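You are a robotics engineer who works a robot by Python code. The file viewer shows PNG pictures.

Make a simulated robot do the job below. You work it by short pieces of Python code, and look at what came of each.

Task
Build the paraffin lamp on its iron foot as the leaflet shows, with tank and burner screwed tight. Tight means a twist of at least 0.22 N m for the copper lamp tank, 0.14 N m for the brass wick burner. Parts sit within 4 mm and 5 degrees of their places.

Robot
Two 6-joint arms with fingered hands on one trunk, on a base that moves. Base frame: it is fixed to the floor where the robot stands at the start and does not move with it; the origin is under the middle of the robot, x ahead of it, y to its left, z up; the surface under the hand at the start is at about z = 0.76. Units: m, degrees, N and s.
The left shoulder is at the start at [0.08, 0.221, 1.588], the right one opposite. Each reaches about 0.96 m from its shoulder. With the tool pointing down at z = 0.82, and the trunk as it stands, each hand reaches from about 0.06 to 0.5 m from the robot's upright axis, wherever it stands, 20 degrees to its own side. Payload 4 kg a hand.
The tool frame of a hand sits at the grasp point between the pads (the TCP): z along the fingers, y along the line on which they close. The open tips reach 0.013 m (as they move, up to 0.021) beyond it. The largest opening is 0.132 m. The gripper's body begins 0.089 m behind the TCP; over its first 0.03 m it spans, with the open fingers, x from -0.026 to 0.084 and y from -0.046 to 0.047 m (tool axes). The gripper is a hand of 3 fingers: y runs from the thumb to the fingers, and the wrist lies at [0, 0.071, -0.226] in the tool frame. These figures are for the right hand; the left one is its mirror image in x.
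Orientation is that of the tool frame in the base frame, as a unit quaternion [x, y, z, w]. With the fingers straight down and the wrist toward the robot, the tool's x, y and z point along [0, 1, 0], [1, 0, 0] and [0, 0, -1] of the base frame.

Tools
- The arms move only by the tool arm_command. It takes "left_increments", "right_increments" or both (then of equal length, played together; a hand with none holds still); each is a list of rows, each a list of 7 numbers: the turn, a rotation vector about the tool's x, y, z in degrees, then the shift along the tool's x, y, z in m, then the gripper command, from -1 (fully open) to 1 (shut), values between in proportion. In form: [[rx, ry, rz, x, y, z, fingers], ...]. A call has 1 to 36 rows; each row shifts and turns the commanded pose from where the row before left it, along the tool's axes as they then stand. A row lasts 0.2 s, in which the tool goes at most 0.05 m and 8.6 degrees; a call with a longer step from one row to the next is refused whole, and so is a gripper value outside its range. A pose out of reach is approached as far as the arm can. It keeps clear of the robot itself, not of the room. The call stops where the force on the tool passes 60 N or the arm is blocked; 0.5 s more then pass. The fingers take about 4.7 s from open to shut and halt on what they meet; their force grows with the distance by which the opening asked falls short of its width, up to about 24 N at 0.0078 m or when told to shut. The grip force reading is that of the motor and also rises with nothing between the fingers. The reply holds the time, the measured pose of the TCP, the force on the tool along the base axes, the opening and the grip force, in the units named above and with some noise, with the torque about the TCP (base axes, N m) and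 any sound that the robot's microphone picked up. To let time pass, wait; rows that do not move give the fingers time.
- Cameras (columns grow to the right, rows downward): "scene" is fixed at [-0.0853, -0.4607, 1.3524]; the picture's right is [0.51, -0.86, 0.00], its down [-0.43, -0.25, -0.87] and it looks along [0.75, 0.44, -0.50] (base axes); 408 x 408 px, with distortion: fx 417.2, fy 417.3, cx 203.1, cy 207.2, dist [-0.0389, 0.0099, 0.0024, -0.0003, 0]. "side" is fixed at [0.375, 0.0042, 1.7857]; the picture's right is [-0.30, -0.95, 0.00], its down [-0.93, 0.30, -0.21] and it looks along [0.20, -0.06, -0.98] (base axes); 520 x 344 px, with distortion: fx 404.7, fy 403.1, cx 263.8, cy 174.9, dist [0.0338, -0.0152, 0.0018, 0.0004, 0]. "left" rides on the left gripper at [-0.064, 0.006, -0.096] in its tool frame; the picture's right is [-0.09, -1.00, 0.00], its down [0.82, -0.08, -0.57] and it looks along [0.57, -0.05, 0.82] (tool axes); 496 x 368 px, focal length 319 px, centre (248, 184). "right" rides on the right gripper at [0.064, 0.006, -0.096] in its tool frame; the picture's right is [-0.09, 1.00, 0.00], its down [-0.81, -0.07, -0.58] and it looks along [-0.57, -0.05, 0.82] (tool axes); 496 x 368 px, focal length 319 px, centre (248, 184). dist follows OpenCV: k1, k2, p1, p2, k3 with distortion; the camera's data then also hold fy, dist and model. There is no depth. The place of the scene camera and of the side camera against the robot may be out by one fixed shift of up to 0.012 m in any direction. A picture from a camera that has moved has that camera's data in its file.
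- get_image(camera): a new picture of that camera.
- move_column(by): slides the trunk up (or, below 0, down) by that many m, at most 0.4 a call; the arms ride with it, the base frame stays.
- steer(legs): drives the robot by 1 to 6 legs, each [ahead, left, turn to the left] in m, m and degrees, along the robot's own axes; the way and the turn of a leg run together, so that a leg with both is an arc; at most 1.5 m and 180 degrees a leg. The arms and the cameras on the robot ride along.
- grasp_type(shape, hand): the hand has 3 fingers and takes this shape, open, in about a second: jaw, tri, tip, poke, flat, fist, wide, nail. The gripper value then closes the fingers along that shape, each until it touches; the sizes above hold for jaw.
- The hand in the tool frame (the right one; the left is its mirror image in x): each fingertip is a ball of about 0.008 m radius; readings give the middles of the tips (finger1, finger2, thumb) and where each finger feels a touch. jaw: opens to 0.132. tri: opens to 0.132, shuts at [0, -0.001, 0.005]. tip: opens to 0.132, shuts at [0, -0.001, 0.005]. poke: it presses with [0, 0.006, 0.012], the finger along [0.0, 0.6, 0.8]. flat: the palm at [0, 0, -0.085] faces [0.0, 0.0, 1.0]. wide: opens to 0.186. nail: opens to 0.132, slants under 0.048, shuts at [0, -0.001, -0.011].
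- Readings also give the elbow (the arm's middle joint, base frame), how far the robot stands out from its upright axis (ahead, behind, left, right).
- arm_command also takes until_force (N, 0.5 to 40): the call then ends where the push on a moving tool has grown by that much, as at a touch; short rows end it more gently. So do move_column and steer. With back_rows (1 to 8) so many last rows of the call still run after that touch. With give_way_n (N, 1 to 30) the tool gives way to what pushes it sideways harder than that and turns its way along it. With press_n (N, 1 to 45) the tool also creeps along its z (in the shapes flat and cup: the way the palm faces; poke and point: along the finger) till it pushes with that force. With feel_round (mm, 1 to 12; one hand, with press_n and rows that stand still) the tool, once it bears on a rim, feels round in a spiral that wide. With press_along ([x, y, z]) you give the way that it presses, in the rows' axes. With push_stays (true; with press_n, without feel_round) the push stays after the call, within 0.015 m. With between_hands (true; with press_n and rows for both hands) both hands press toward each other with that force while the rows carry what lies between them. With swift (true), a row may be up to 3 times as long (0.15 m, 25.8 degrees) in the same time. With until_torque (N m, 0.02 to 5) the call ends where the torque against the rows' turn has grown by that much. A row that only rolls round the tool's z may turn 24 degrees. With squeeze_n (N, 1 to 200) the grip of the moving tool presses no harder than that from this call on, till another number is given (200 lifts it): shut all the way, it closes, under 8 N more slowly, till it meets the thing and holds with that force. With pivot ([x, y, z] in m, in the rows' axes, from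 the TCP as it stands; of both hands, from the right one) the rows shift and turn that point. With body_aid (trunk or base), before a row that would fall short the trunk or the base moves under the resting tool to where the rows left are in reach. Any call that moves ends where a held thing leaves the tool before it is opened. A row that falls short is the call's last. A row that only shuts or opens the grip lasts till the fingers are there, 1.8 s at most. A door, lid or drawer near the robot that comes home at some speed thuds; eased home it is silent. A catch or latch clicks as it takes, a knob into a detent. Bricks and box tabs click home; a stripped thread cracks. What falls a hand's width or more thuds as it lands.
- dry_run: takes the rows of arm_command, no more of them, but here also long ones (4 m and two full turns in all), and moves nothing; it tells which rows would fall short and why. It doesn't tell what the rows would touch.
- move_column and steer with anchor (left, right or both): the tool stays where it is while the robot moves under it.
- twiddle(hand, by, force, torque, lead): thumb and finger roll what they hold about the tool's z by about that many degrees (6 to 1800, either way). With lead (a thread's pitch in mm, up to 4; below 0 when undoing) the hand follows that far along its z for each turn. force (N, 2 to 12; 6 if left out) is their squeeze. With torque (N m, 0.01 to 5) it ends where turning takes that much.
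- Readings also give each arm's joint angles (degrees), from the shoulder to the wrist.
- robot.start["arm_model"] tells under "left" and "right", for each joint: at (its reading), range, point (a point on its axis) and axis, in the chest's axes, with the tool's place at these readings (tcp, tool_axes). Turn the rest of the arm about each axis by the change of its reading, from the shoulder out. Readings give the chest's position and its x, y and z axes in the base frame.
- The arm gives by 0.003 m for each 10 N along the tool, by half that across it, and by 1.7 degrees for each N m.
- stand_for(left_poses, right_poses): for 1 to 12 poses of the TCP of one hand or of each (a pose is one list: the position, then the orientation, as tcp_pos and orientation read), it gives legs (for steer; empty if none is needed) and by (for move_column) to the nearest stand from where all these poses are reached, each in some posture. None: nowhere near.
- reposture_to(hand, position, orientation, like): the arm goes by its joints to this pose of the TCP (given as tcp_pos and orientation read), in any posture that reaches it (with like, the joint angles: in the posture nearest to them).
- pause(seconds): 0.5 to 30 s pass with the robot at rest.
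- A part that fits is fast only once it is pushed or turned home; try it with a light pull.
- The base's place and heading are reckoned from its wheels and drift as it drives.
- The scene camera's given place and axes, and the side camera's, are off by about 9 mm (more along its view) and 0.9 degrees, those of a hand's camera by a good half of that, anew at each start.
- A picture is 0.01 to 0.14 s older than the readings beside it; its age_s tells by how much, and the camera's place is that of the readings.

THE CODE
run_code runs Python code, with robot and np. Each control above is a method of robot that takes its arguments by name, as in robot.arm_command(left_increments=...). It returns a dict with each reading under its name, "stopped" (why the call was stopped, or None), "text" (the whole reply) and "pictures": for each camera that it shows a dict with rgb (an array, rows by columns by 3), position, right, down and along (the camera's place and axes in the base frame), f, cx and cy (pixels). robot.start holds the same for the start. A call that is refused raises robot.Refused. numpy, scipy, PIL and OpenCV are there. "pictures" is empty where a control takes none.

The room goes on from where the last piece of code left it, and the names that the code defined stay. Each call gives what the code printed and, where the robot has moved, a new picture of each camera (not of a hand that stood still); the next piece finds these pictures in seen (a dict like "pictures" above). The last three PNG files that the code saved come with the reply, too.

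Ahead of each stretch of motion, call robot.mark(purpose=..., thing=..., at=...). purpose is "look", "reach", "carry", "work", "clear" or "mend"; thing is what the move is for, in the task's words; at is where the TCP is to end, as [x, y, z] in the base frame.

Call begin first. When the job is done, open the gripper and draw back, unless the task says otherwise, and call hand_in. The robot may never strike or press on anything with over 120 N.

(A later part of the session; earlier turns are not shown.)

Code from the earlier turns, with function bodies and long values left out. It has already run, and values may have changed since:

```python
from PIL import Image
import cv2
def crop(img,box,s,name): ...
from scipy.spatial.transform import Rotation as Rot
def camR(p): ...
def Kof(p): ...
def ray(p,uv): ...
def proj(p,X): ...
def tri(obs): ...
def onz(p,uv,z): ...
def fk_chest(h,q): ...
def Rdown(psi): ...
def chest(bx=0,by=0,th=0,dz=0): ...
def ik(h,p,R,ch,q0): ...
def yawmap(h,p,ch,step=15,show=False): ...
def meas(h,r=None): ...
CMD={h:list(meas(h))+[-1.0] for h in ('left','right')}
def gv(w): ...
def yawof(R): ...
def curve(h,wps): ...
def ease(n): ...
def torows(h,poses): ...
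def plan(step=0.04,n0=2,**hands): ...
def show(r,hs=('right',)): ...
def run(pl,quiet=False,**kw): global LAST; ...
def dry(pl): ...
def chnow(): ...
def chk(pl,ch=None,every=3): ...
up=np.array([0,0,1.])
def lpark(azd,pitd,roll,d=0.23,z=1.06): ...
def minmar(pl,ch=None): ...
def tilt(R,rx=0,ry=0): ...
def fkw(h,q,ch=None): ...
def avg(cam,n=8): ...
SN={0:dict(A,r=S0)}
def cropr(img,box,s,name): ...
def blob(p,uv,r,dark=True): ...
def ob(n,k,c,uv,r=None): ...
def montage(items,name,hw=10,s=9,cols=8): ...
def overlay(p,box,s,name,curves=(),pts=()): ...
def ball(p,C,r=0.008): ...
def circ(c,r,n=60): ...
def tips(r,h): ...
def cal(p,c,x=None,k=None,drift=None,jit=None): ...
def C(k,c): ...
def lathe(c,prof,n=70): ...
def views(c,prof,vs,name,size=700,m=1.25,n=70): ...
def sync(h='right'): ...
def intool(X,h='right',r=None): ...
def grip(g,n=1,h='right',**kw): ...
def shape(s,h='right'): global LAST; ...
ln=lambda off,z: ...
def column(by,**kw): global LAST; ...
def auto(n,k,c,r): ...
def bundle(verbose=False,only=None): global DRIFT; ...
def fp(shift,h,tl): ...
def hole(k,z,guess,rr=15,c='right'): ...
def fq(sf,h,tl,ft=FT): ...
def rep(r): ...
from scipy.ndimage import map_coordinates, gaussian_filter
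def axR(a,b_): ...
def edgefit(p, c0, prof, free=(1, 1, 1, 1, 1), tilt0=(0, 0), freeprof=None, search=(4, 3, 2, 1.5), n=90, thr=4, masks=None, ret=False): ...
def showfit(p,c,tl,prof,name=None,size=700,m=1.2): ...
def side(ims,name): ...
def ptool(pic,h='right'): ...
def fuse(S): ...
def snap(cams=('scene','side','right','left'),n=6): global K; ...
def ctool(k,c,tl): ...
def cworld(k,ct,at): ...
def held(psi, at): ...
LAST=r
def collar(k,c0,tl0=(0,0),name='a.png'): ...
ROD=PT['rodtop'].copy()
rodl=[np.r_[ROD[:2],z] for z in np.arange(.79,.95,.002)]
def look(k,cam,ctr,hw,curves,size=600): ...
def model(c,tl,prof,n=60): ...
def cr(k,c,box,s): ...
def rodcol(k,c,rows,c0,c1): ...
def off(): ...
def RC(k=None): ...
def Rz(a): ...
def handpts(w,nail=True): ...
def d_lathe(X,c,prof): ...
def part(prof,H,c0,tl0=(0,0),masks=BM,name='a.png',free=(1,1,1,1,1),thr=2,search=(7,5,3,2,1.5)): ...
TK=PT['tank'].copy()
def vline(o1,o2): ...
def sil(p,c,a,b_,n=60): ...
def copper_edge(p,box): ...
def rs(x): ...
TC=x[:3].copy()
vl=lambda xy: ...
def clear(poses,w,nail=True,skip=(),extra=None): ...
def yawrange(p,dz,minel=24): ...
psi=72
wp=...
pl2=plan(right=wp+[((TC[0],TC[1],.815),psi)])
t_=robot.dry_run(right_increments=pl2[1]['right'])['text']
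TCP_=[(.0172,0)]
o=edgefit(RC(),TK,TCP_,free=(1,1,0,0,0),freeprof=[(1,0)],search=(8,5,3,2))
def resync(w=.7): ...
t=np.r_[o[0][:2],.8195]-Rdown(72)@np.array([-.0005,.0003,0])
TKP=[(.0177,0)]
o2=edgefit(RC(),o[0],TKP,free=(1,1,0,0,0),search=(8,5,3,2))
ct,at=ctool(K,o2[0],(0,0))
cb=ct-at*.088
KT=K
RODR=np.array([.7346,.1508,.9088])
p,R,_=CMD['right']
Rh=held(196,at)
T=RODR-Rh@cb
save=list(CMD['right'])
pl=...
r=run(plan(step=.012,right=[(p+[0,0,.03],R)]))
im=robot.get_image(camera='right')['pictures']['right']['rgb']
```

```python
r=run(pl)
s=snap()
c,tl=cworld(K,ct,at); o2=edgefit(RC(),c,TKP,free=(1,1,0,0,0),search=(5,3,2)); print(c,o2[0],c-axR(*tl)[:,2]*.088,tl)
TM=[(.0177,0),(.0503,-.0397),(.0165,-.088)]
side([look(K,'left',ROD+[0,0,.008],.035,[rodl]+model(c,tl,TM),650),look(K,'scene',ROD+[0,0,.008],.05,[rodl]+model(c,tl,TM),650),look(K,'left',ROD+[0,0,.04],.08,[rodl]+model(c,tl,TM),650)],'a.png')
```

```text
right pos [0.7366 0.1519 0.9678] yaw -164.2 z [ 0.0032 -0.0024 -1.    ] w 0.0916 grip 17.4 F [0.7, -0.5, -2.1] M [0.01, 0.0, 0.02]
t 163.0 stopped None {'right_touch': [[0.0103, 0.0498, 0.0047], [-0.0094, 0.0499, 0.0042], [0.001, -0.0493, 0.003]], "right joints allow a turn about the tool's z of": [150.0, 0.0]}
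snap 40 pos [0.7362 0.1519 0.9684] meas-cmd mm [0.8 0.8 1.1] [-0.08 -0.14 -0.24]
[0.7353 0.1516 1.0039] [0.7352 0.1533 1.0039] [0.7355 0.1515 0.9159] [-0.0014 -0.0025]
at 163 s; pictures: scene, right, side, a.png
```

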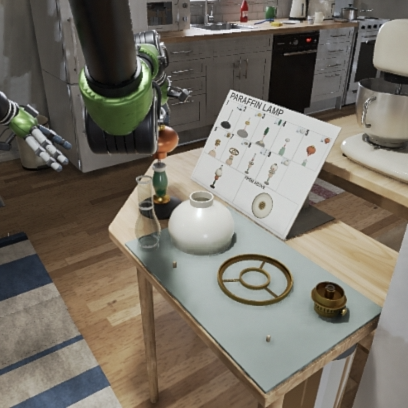

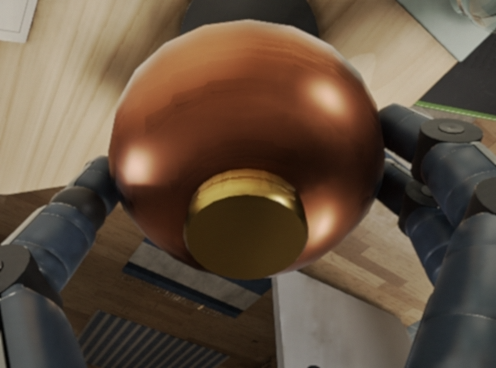

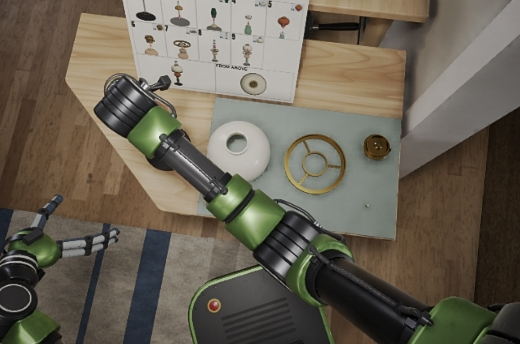

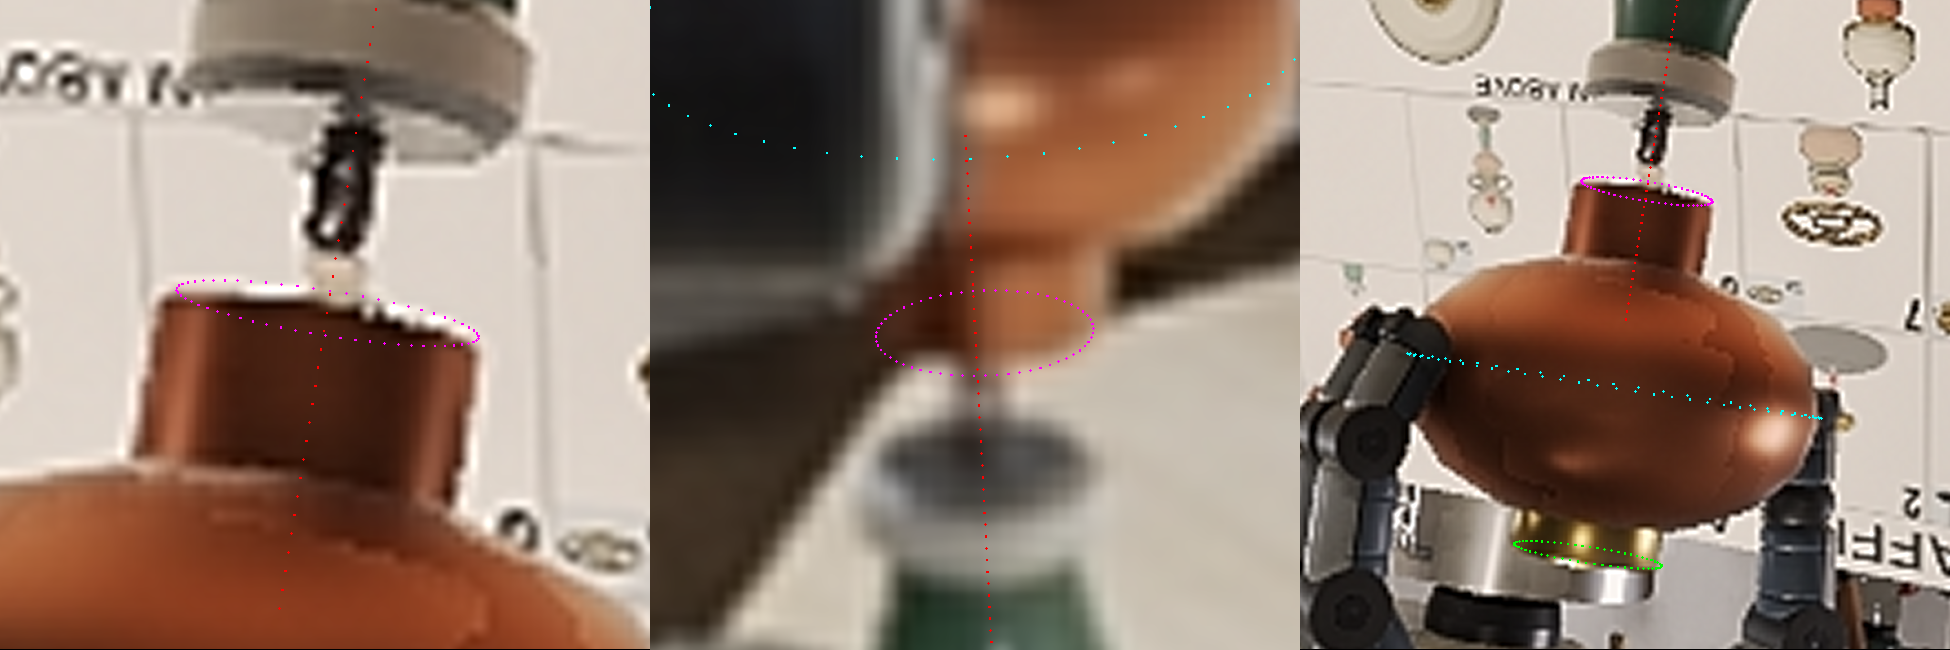

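```python
ax=axR(*tl)[:,2]
cs=[sil(C(K,'scene'),c-ax*.0397,.0505,.033,90)]+model(c,tl,[(.0172,-.088),(.0172,-.072)])+model(np.r_[ROD[:2],0],(0,0),[(.0194,.885),(.0194,.893),(.0213,.846)])
i1=overlay(C(K,'scene'),(140,120,185,190),13,None,cs)
for k in (21,22,24,29,30,35,37,K):
    oo=edgefit(RC(k),np.r_[RODR[:2],.771],[(.0613,0)],free=(1,1,0,0,0),search=(5,3,2),n=240,masks=[(.3,1)] if k==K else None); print(k,oo[0],oo[3])
side([i1,cr(K,'scene',(140,120,185,190),13),overlay(RC(),(160,0,340,90),4,None,model(np.r_[RODR[:2],.771],(0,0),[(.0613,0)],200))],'a.png')
```

```text
21 [0.7339 0.1521 0.771 ] (183, 0.26)
22 [0.7344 0.151  0.771 ] (150, 0.12)
24 [0.7352 0.1508 0.771 ] (144, 0.34)
29 [0.7341 0.152  0.771 ] (161, 0.11)
30 [0.7333 0.1501 0.771 ] (158, 0.22)
35 [0.7345 0.151  0.771 ] (147, 0.19)
37 [0.7343 0.1512 0.771 ] (141, 0.33)
40 [0.7347 0.1522 0.771 ] (30, 0.15)
at 163 s; pictures: a.png
```

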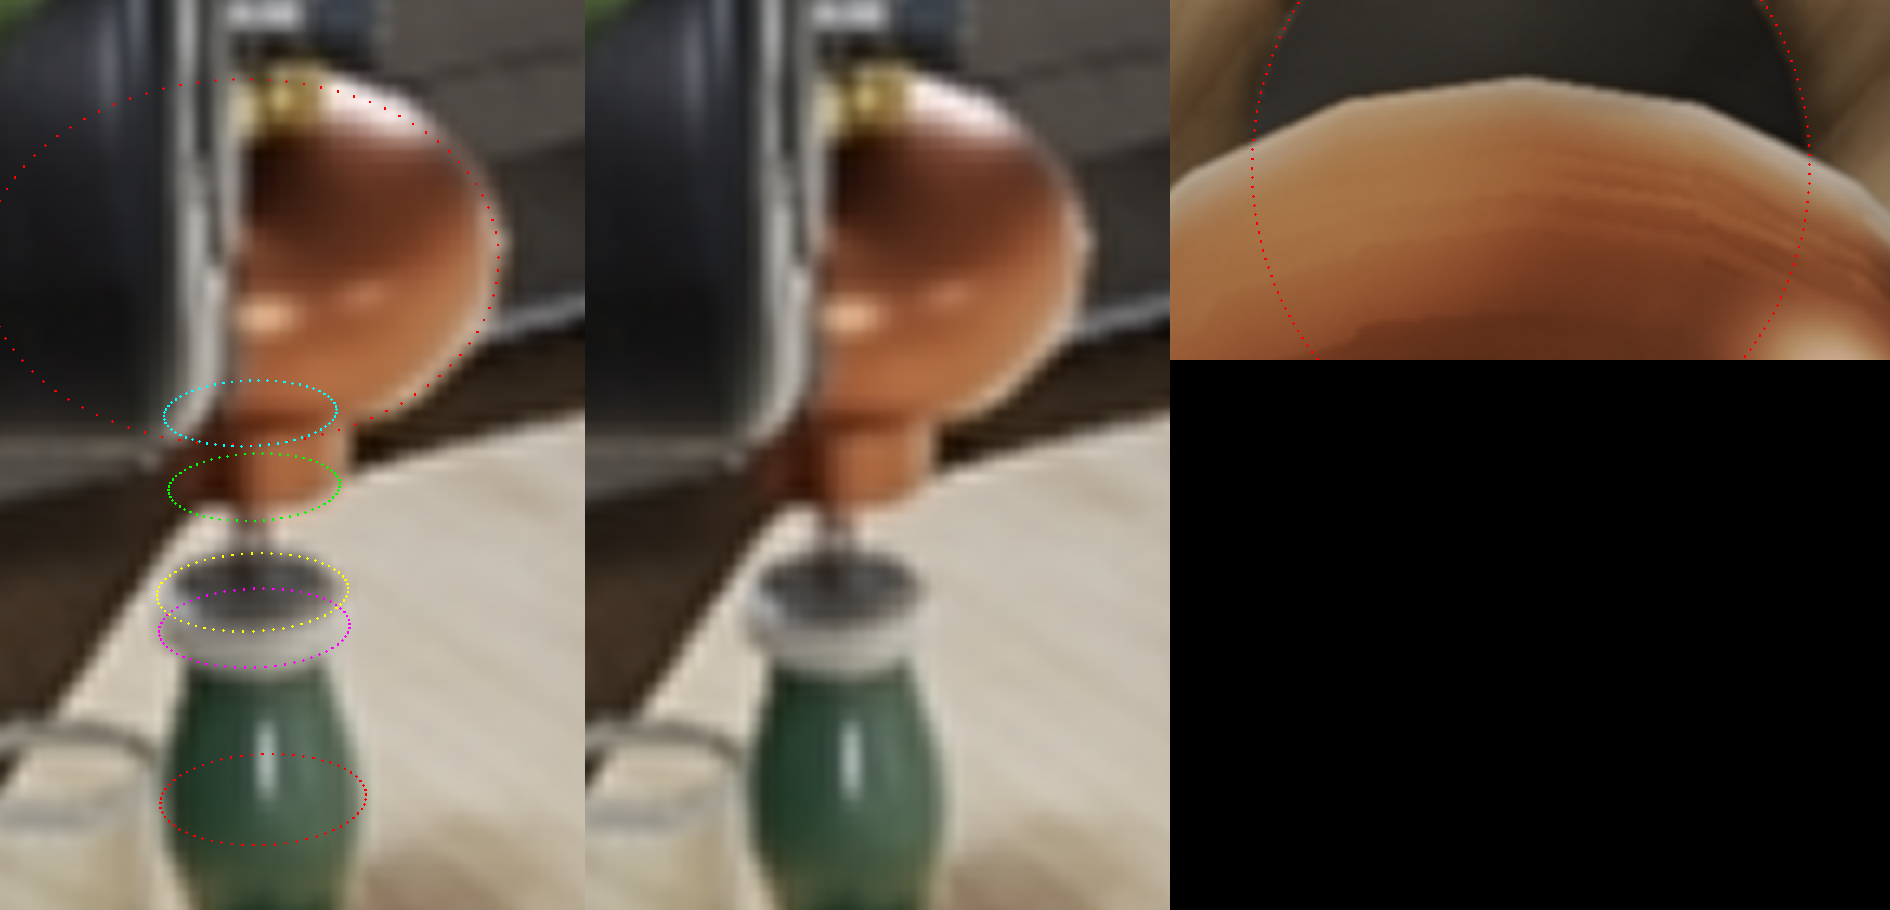

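```python
p,R,_=CMD['right']; p=p+[-.0007,.0011,0]
r=run(plan(step=.002,right=[(p+[0,0,-.002],R),(p+[0,0,-.006],R),(p+[0,0,-.022],R)]),until_force=5)
print(r['text'].split('stands out')[-1])
s=snap(('left','right','scene'))
c,tl=cworld(K,ct,at); print(c-axR(*tl)[:,2]*.088)
side([look(K,'left',ROD+[0,0,.0],.035,[rodl],650),look(K,'scene',ROD+[0,0,.008],.05,[rodl],650),cr(K,'right',(60,0,440,340),1.9)],'a.png')
```

```text
right pos [0.7359 0.1521 0.9509] yaw -164.2 z [ 0.002 -0.004 -1.   ] w 0.0914 grip 18.1 F [-0.2, 1.8, -0.9] M [0.01, 0.03, -0.01]
t 166.9 stopped stopped in row 17 (right hand): the force on the tool changed by as much as was asked; the commanded pose now lies on the row's line, as far along as the tool got {'right_touch': [[0.0107, 0.0502, 0.0035], [-0.0103, 0.0496, 0.004], [0.0014, -0.0492, 0.0027]], "right joints allow a turn about the tool's z of": [130.0, 0.0], 'stopped in row 17 (right hand)': "the force on the tool changed by as much as was asked; the commanded pose now lies on the row's line, as far along as the tool got"}
: [0.677, 0.29, 0.388, 0.339]
chest position: [0.1389, 0.0631, 1.4756]
chest axes: [[1.0, -0.0009, -0.002], [0.0009, 0.9999, 0.0123], [0.002, -0.0123, 0.9999]]
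stopped in row 17 (right hand): the force on the tool changed by as much as was asked; the commanded pose now lies on the row's line, as far along as the tool got
snap 41 pos [0.7354 0.1526 0.9513] meas-cmd mm [-0.5  0.5  0.4] [ 0.08 -0.    0.02]
[0.7346 0.1521 0.8989]
at 167 s; pictures: scene, right, side
```

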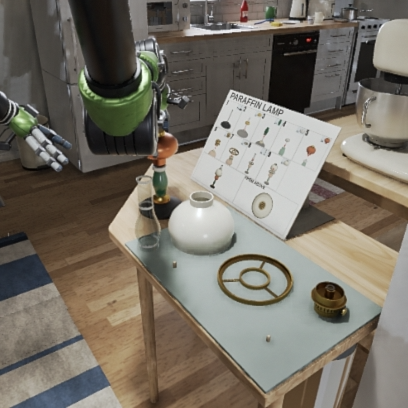

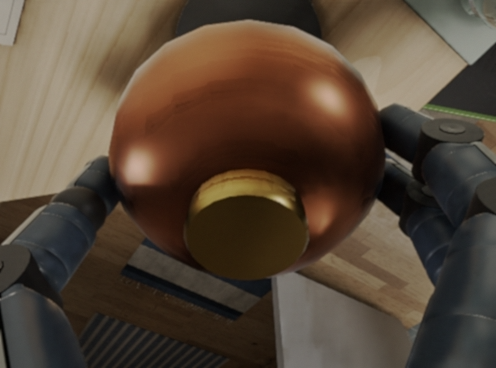

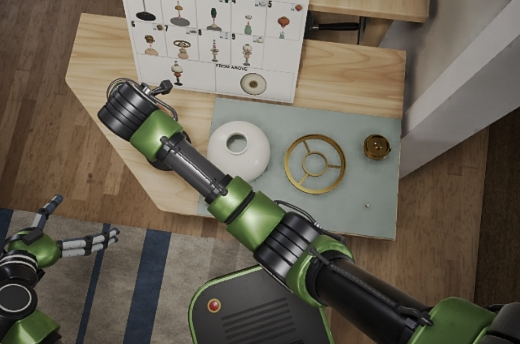

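```python
side([look(K,'left',ROD+[0,0,-.005],.03,[],650),look(K,'scene',ROD+[0,0,.008],.05,[],650)],'d.png')
```

```text
at 167 s; pictures: d.png
```

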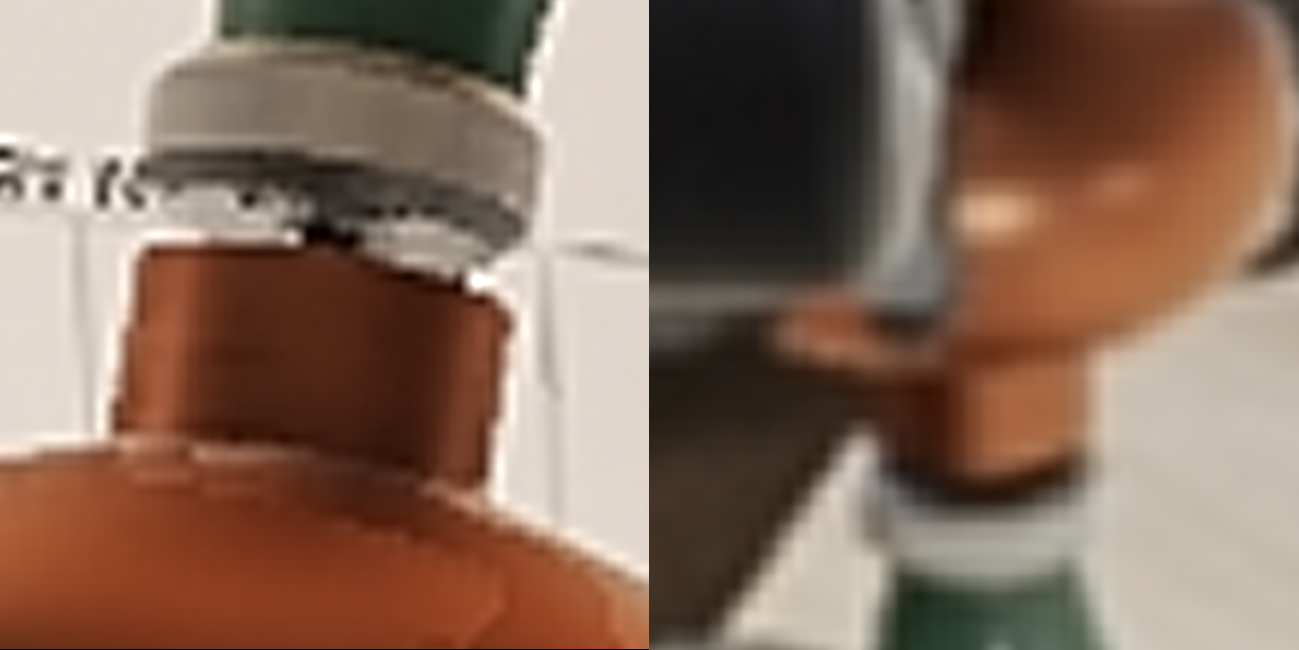

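```python
AX=np.array([.0001,.0009,0])
def turn(deg,per=10,g=None,dz=0,shift=(0,0,0),**kw):
    # deg>0: clockwise seen from above, about the held part's axis
    p,R,g0=CMD['right']; g=g0 if g is None else g; a0=p+R@AX; n=max(2,int(np.ceil(abs(deg)/per))+1); ps=[]
    v=np.ones(n); v[0]=v[-1]=.5; us=np.cumsum(v)/v.sum()
    for u in us:
        Q=R@Rz(deg*u); ps.append((a0+u*(np.array(shift)+[0,0,dz])-Q@AX,Q,g))
    rows=torows('right',ps)
    for row in rows: row[0]=row[1]=0.0
    return run(({'right':ps},{'right':rows}),**kw)
robot.mark(purpose='work',thing='copper lamp tank',at=[.7346,.1515,0.947])
r=turn(118,per=9,press_n=3,until_torque=.15)
s=snap(('left','right'))
side([look(K,'left',ROD+[0,0,-.005],.03,[],600),look(K,'left',ROD+[0,0,-.03],.13,[rodl],600),cr(K,'right',(60,0,440,340),1.7)],'a.png')
```

```text
right pos [0.7342 0.1509 0.9515] yaw 77.7 z [ 0.0099 -0.0011 -0.9999] w 0.0908 grip 18.5 F [2.9, 0.9, 0.1] M [-0.05, 0.01, 0.04]
t 170.4 stopped None {'right_touch': [[0.0116, 0.0499, 0.0049], [-0.0102, 0.0497, 0.0037], [0.0009, -0.0489, 0.0023]], "right joints allow a turn about the tool's z of": [20.0, -120.0]}
snap 42 pos [0.7343 0.1504 0.9509] meas-cmd mm [ 0.1 -0.5 -0.6] [-0.06 -0.01  0.02]
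at 170 s; pictures: scene, right, side, a.png
```

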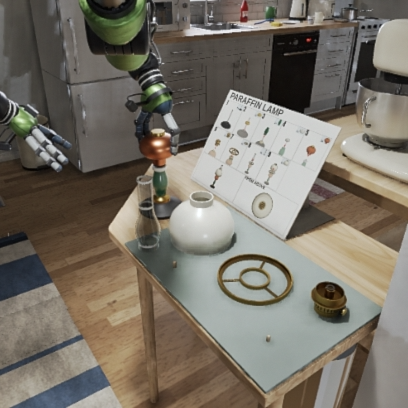

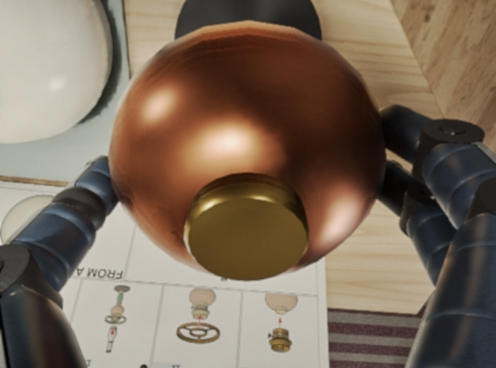

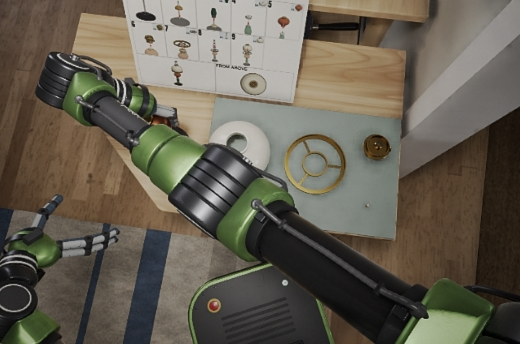

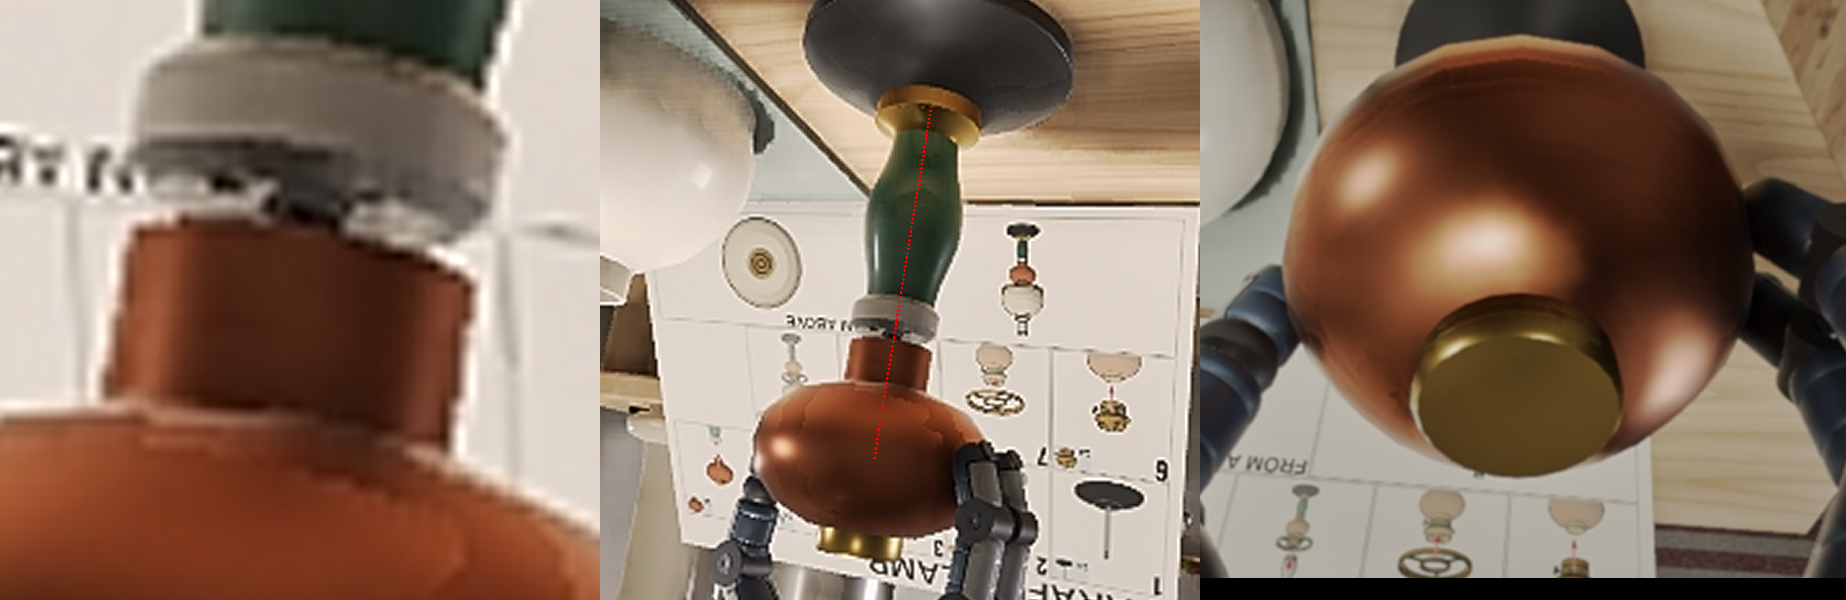

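```python
def regrip(deg,w,dz=0,shift=(0,0,0),**kw):
    p,R,_=CMD['right']; a0=p+R@AX; n=int(np.ceil(deg/21))+1; v=np.ones(n); v[0]=v[-1]=.5; ps=[(p,R,gv(w))]
    for u in np.cumsum(v)/v.sum():
        Q=R@Rz(-deg*u); ps.append((a0+u*(np.array(shift)+[0,0,dz])-Q@AX,Q,gv(w)))
    ps.append((ps[-1][0],ps[-1][1],1.0)); rows=torows('right',ps)
    for row in rows: row[0]=row[1]=0.0
    rows[0][:6]=rows[-1][:6]=[0.0]*6
    return run(({'right':ps},{'right':rows}),**kw)
def profile(k,z0,z1,offs,cam='left'):
    # picture unwarped on the upright plane through the lamp's axis
    p=C(k,cam); d=np.r_[ROD[:2]-p['position'][:2],0]; d/=np.linalg.norm(d); e=np.cross(d,up)
    zs=np.arange(z1,z0,-.0001); X=(np.r_[ROD[:2],0]+zs[:,None,None]*up+np.array(offs)[None,:,None]*e).reshape(-1,3); u=proj(p,X)-.5
    return np.stack([map_coordinates(p['f32'][...,c],[u[:,1],u[:,0]],order=1) for c in range(3)],-1).reshape(len(zs),len(offs),3)
def gap(k,k0=41):
    offs=np.arange(-.026,.026,.0002); a=profile(k0,.872,.935,offs).astype(np.float32); b_=profile(k,.872,.935,offs).astype(np.float32); o=[]
    for r0,r1 in ((120,290),(440,570)):
        m=cv2.matchTemplate(b_,a[r0:r1,20:-20],cv2.TM_CCOEFF_NORMED); y,x=np.unravel_index(m.argmax(),m.shape); o.append(y-r0)
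    return round((o[0]-o[1])*.1,2)
print(gap(42))
for i in range(2):
    r=regrip(120,.106); assert not r['stopped']
    r=turn(120,per=13,press_n=2.5,until_torque=.15)
    s=snap(('left','right'),3); print('sunk',gap(K))
    if r['stopped']: break
side([Image.fromarray(profile(k,.872,.935,np.arange(-.022,.022,.0001)).astype(np.uint8)) for k in range(41,K+1)],'a.png')
```

```text
0.2
right pos [0.735  0.1521 0.9497] yaw -161.8 z [ 0.0088 -0.0014 -1.    ] w 0.0921 grip 18.2 F [2.2, 0.0, 0.0] M [-0.01, 0.02, 0.01]
t 174.8 stopped None {'right_touch': [[0.0103, 0.0509, 0.0043], [-0.0106, 0.0499, 0.0033], [0.0002, -0.0491, 0.0017]], "right joints allow a turn about the tool's z of": [130.0, 0.0]}
right pos [0.7342 0.1508 0.9494] yaw 78.1 z [ 0.0064  0.0034 -1.    ] w 0.0905 grip 18.0 F [0.0, -1.1, 3.4] M [-0.15, 0.06, 0.05]
t 177.6 stopped None {'right_touch': [[0.0102, 0.0505, 0.0038], [-0.0104, 0.0501, 0.0033], [0.0004, -0.049, 0.0007]], "right joints allow a turn about the tool's z of": [10.0, -120.0]}
snap 43 pos [0.7344 0.1504 0.9492] meas-cmd mm [ 0.2 -0.4 -0.2] [-0.05 -0.03 -0.03]
sunk 1.0
right pos [0.7368 0.1522 0.9477] yaw -162.3 z [ 0.0028  0.0004 -1.    ] w 0.0918 grip 17.9 F [0.3, -1.0, 0.0] M [0.0, 0.07, -0.03]
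t 181.9 stopped None {'right_touch': [[0.0095, 0.0488, 0.004], [-0.0107, 0.0493, 0.004], [-0.0001, -0.0498, -0.0004]], "right joints allow a turn about the tool's z of": [130.0, 0.0]}
right pos [0.734 0.15  0.948] yaw 78.1 z [ 0.0082  0.0012 -1.    ] w 0.091 grip 17.9 F [0.3, 0.6, -0.2] M [-0.09, 0.04, 0.07]
t 184.7 stopped None {'right_touch': [[0.0101, 0.0494, 0.0043], [-0.0113, 0.0491, 0.0042], [-0.0021, -0.0495, -0.0001]], "right joints allow a turn about the tool's z of": [10.0, -120.0]}
snap 44 pos [0.7347 0.1501 0.9472] meas-cmd mm [ 0.7  0.1 -0.8] [-0.05 -0.09 -0.02]
sunk 1.2
at 185 s; pictures: scene, right, side, a.png
```

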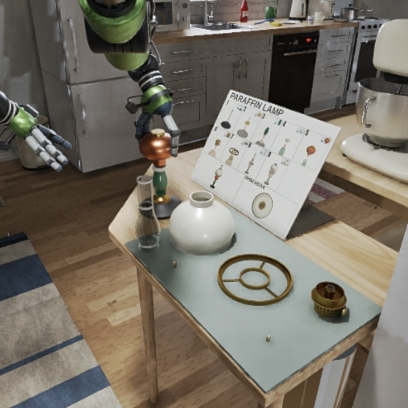

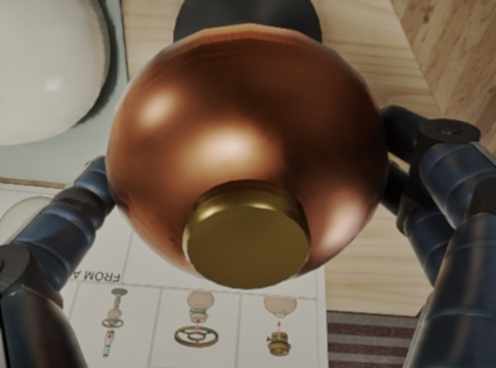

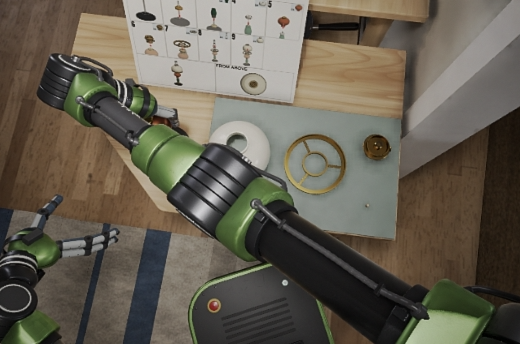

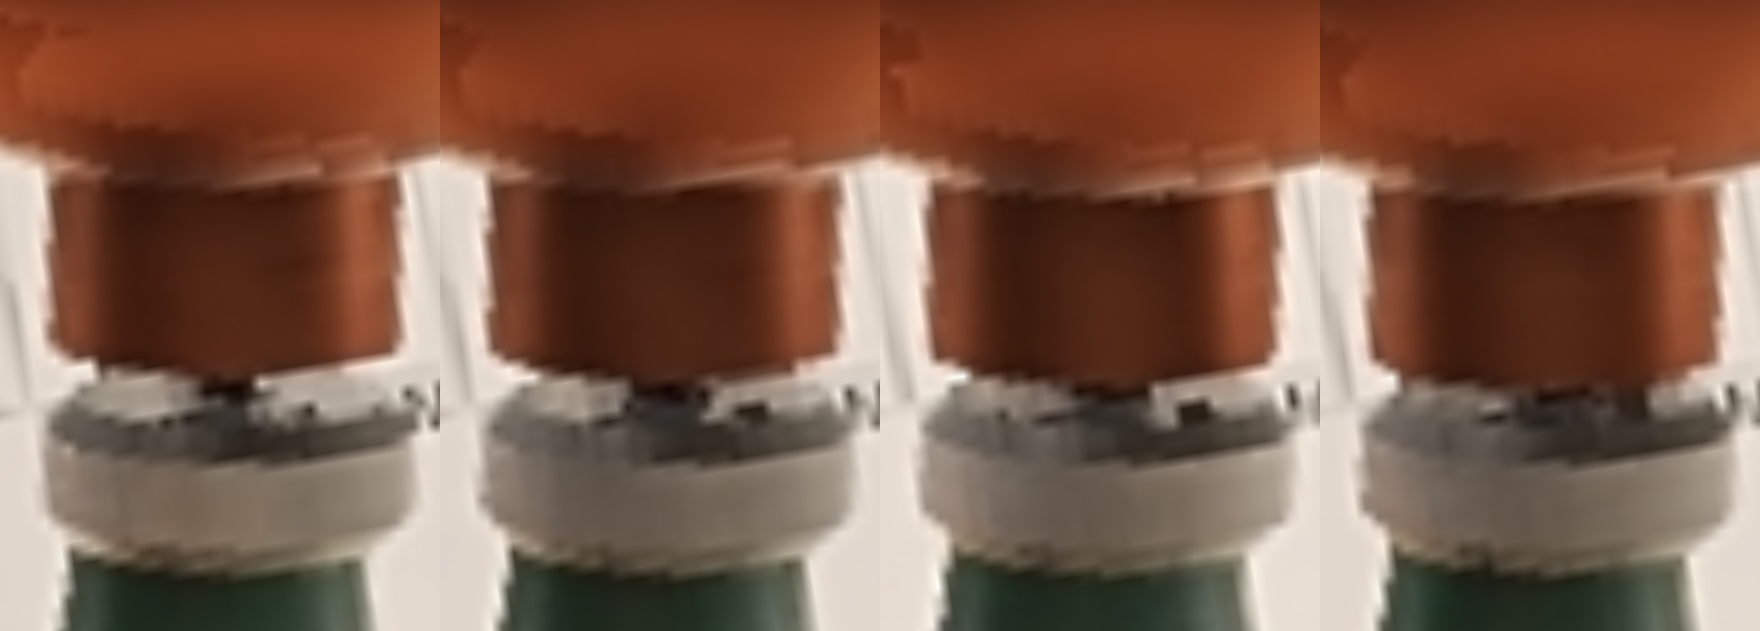

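```python
for i in range(4):
    r=regrip(122,.105,dz=.0025 if i==0 else 0,squeeze_n=10,quiet=True); assert not r['stopped']
    r=turn(122,per=14,dz=-.00042,until_torque=.15)
    s=snap(('left','right'),3); print('sunk',gap(K))
    if r['stopped']: break
side([Image.fromarray(profile(k,.872,.935,np.arange(-.022,.022,.0001)).astype(np.uint8)) for k in range(45,K+1)],'b.png')
```

```text
right pos [0.7335 0.151  0.9488] yaw 77.8 z [ 0.004  -0.0004 -1.    ] w 0.0939 grip 10.1 F [-0.9, 2.6, 0.3] M [-0.06, 0.01, 0.05]
t 191.2 stopped None {'right_touch': [[0.0108, 0.0502, 0.0028], [-0.0102, 0.051, 0.0034], [-0.0001, -0.0479, 0.0018]], "right joints allow a turn about the tool's z of": [10.0, -120.0]}
snap 45 pos [0.734  0.1505 0.9487] meas-cmd mm [ 0.   0.5 -1.4] [-0.17  0.09 -0.2 ]
sunk 1.8
right pos [0.7348 0.1509 0.9493] yaw 77.7 z [ 0.0077 -0.0028 -1.    ] w 0.0943 grip 10.1 F [1.2, -1.0, 0.9] M [-0.05, -0.01, 0.03]
t 197.5 stopped None {'right_touch': [[0.0099, 0.0499, 0.0038], [-0.0115, 0.0501, 0.0029], [-0.0004, -0.049, 0.0035]], "right joints allow a turn about the tool's z of": [10.0, -120.0]}
snap 46 pos [0.7351 0.1502 0.949 ] meas-cmd mm [ 1.1  0.2 -0.6] [-0.21 -0.1  -0.27]
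sunk 2.2
right pos [0.7347 0.1495 0.9481] yaw 77.8 z [ 0.004  -0.0004 -1.    ] w 0.0945 grip 10.3 F [-0.2, -2.2, -0.2] M [-0.04, 0.02, -0.01]
t 204.5 stopped None {'right_touch': [[0.0116, 0.0497, 0.0038], [-0.0102, 0.0495, 0.0038], [0.001, -0.0504, 0.0022]], "right joints allow a turn about the tool's z of": [10.0, -120.0]}
snap 47 pos [0.7349 0.15   0.9486] meas-cmd mm [ 0.9  0.  -0.6] [-0.15  0.13 -0.26]
sunk 2.6
right pos [0.7346 0.1497 0.9473] yaw 77.8 z [ 0.0099 -0.0011 -0.9999] w 0.0931 grip 9.8 F [1.7, -1.7, 0.6] M [-0.08, -0.03, 0.03]
t 211.5 stopped None {'right_touch': [[0.0098, 0.0509, 0.0033], [-0.0112, 0.0509, 0.004], [0.0, -0.049, 0.0031]], "right joints allow a turn about the tool's z of": [10.0, -120.0]}
snap 48 pos [0.7346 0.1496 0.9477] meas-cmd mm [ 0.6 -0.4 -1.1] [-0.17 -0.11 -0.29]
sunk 3.2
at 212 s; pictures: scene, side, b.png
```

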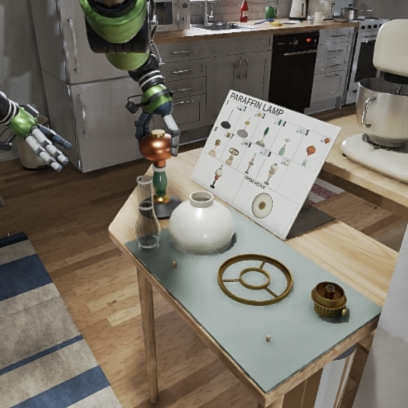

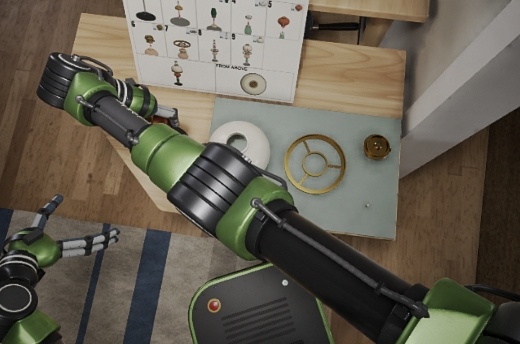

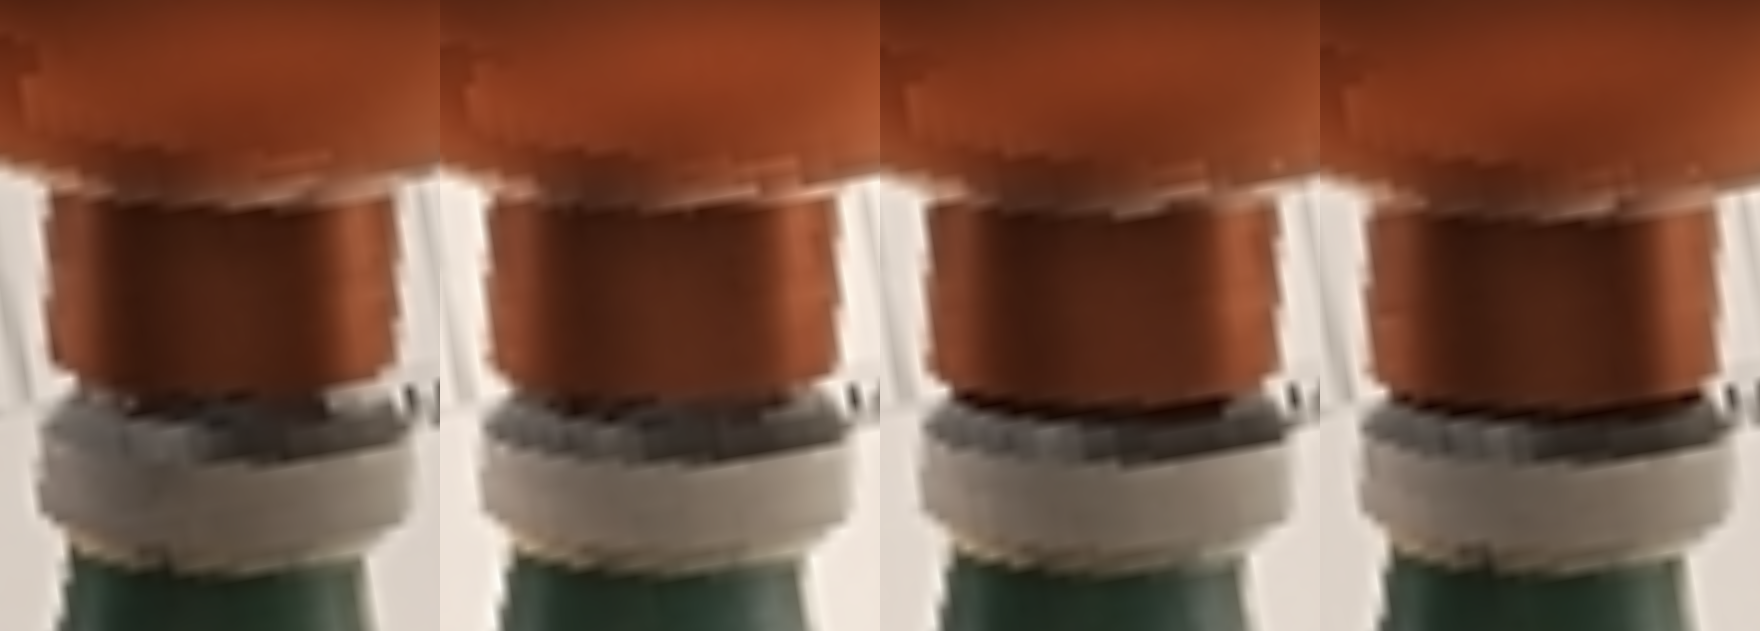

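```python
K1=K+1
for i in range(5):
    r=regrip(122,.105,squeeze_n=10,quiet=True); assert not r['stopped']
    r=turn(122,per=12,dz=-.00044,until_torque=.15)
    if r['stopped']: break
s=snap(('left','right')); print('sunk',gap(K))
side([Image.fromarray(profile(K,.872,.935,np.arange(-.022,.022,.0001)).astype(np.uint8)),look(K,'left',ROD+[0,0,-.03],.13,[rodl],630)],'a.png')
```

```text
right pos [0.7347 0.1508 0.9494] yaw 77.7 z [ 0.0062  0.0013 -1.    ] w 0.0936 grip 10.0 F [1.3, 0.6, -0.1] M [-0.15, 0.03, 0.0]
t 218.5 stopped None {'right_touch': [[0.0115, 0.0497, 0.0037], [-0.009, 0.0499, 0.0042], [0.0005, -0.0496, 0.0045]], "right joints allow a turn about the tool's z of": [10.0, -120.0]}
right pos [0.734  0.1496 0.9491] yaw 77.7 z [ 0.004  -0.0004 -1.    ] w 0.097 grip 9.7 F [3.0, 1.7, 0.6] M [-0.15, 0.0, 0.03]
t 225.2 stopped None {'right_touch': [[0.01, 0.051, 0.004], [-0.0103, 0.0513, 0.0045], [0.0002, -0.0486, 0.0045]], "right joints allow a turn about the tool's z of": [10.0, -120.0]}
right pos [0.7338 0.1491 0.9492] yaw 77.6 z [ 0.0077 -0.0029 -1.    ] w 0.0971 grip 10.1 F [3.0, 0.4, -0.4] M [-0.09, 0.03, 0.02]
t 232.0 stopped None {'right_touch': [[0.0105, 0.0501, 0.0057], [-0.0114, 0.0497, 0.0049], [-0.0004, -0.0492, 0.0058]], "right joints allow a turn about the tool's z of": [20.0, -120.0]}
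right pos [0.7349 0.1511 0.9479] yaw 77.7 z [ 0.0053 -0.0066 -1.    ] w 0.0966 grip 9.9 F [4.0, 1.4, 0.2] M [-0.08, -0.01, 0.02]
t 238.8 stopped None {'right_touch': [[0.0111, 0.0511, 0.0053], [-0.0102, 0.0507, 0.0053], [0.0002, -0.049, 0.0053]], "right joints allow a turn about the tool's z of": [20.0, -120.0]}
right pos [0.7335 0.1499 0.9481] yaw 77.5 z [ 0.0053 -0.0066 -1.    ] w 0.0967 grip 10.1 F [0.9, 4.1, 1.4] M [-0.05, 0.01, 0.04]
t 245.7 stopped None {'right_touch': [[0.0103, 0.051, 0.0062], [-0.0114, 0.0514, 0.0051], [-0.0011, -0.0486, 0.0063]], "right joints allow a turn about the tool's z of": [20.0, -120.0]}
snap 49 pos [0.7339 0.15   0.9484] meas-cmd mm [-0.1 -0.   1.8] [-0.38  0.04 -0.59]
sunk 5.2
at 246 s; pictures: scene, right, side, a.png
```

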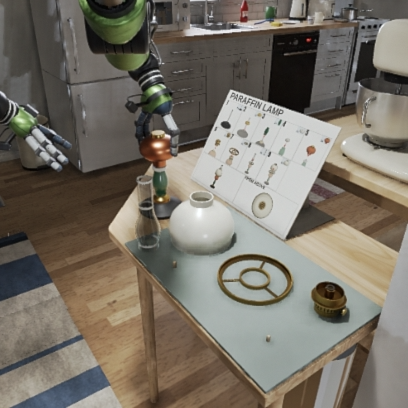

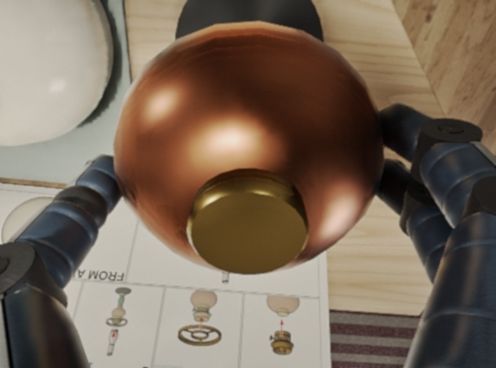

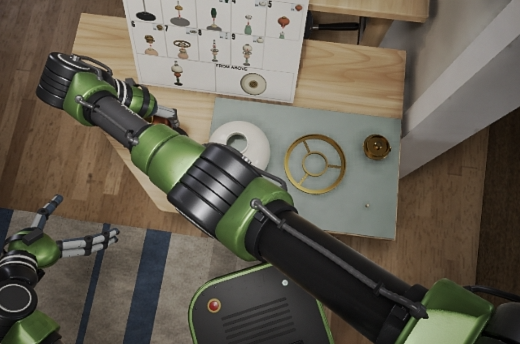

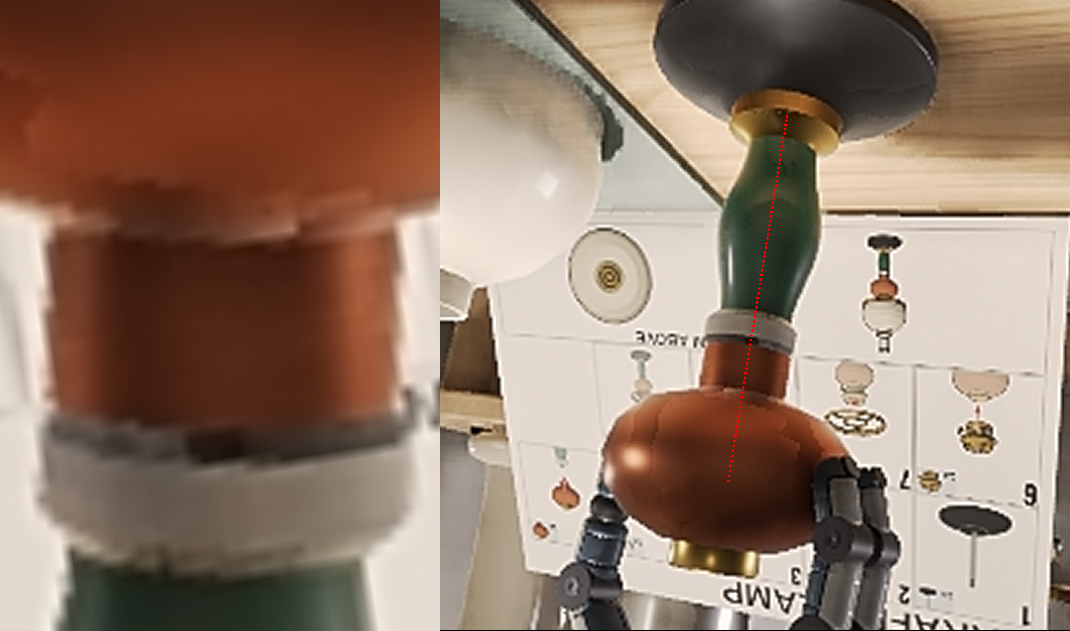

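```python
r=regrip(122,.106,dz=-.002,shift=(.0003,.0005,0),squeeze_n=13); assert not r['stopped']
r=turn(122,per=8,dz=-.0004,until_torque=.15)
print(r['text'].split('chest axes')[-1])
s=snap(('left','right')); print('sunk',gap(K))
side([Image.fromarray(profile(K,.872,.935,np.arange(-.022,.022,.0001)).astype(np.uint8)),look(K,'left',ROD+[0,0,-.03],.13,[rodl],630)],'b.png')
```

```text
right pos [0.7341 0.1523 0.9472] yaw -160.4 z [ 0.0016 -0.0012 -1.    ] w 0.0944 grip 12.5 F [-0.6, -0.1, -0.4] M [-0.01, -0.02, -0.01]
t 250.1 stopped None {'right_touch': [[0.0107, 0.0499, 0.0037], [-0.0106, 0.048, 0.0042], [0.002, -0.0505, 0.005]], "right joints allow a turn about the tool's z of": [130.0, 0.0]}
right pos [0.7351 0.1509 0.9475] yaw 142.4 z [ 0.0062 -0.0036 -1.    ] w 0.0948 grip 13.0 F [0.4, 2.1, -1.0] M [0.06, 0.0, -0.17]
t 252.6 stopped stopped in row 9 (right hand): the torque grew by the amount asked; the commanded pose is now the measured one {'right_touch': [[0.0101, 0.0503, 0.0036], [-0.0105, 0.0496, 0.0035], [0.0011, -0.0503, 0.0049]], "right joints allow a turn about the tool's z of": [80.0, -60.0], 'stopped in row 9 (right hand)': 'the torque grew by the amount asked; the commanded pose is now the measured one'}
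: [[1.0, -0.0009, -0.0019], [0.001, 0.9999, 0.0122], [0.0019, -0.0122, 0.9999]]
stopped in row 9 (right hand): the torque grew by the amount asked; the commanded pose is now the measured one
snap 50 pos [0.7353 0.1515 0.9473] meas-cmd mm [ 0.2  0.6 -0.2] [0.15 0.03 0.  ]
sunk 5.3
at 253 s; pictures: scene, right, side, b.png
```

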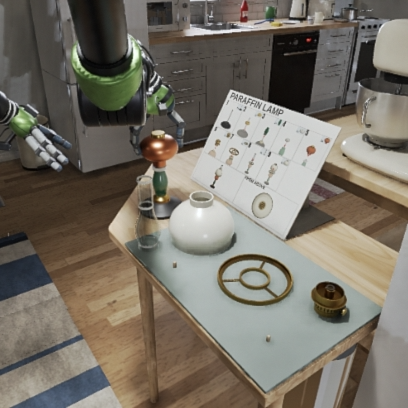

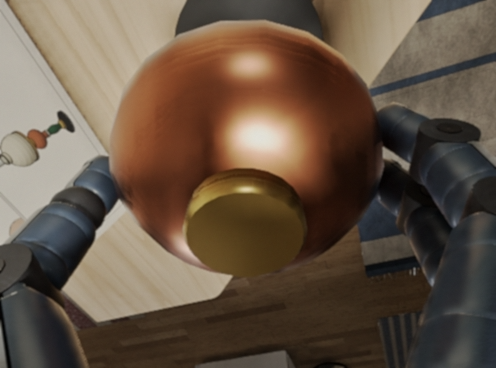

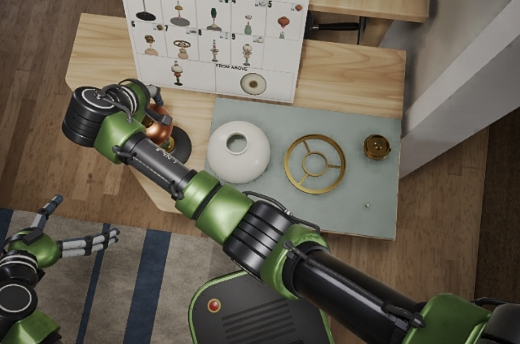

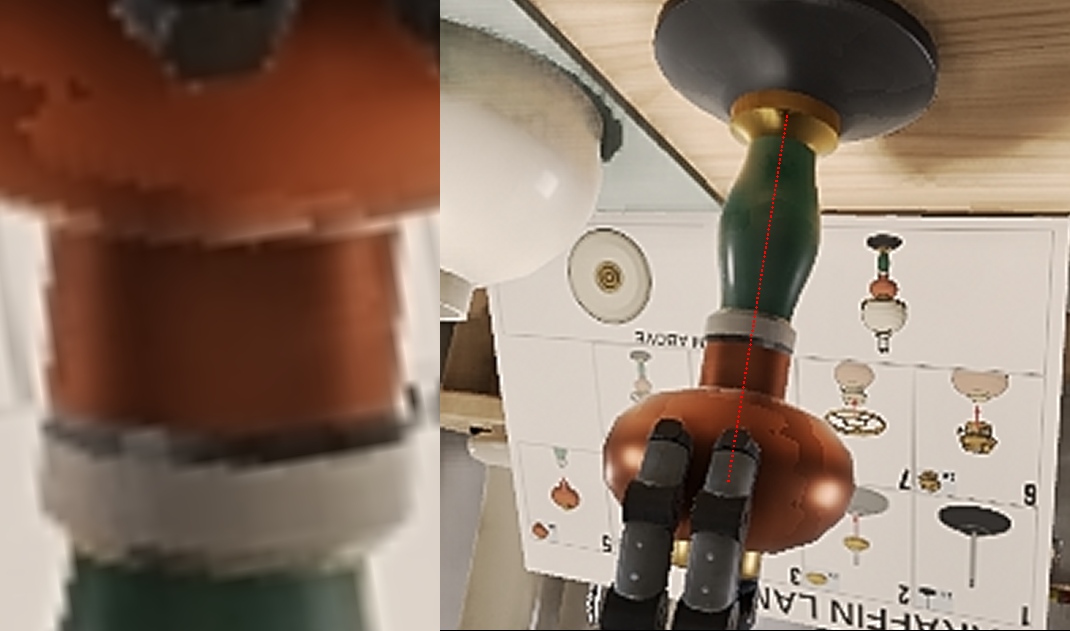

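```python
LOG=[]
for i in range(6):
    m=LAST['right_moment'][2]
    r=turn(4 if m<.15 else 2.5,per=2,squeeze_n=18,quiet=True); LOG.append(r['right_moment'][2])
    print(round(yawof(meas('right')[1]),1),r['right_moment'],r['right_ft_force'],r['right_grip_force'],r['stopped'],{k:v for k,v in r.items() if 'sound' in k or 'heard' in k})
    if r['right_moment'][2]>=.31: break
```

```text
139.0 [-0.04, -0.06, 0.23] [2.3, 1.4, -0.6] 18.0 None {}
136.8 [-0.03, -0.07, 0.29] [2.8, -0.6, 0.0] 17.9 None {}
134.4 [-0.03, -0.05, 0.28] [2.1, -0.2, 0.5] 17.9 None {}
131.7 [-0.04, -0.05, 0.28] [1.3, 2.1, 0.5] 18.1 None {}
129.3 [-0.04, -0.04, 0.34] [2.8, -0.3, 1.3] 18.3 None {}
at 257 s; pictures: scene, right, side
```

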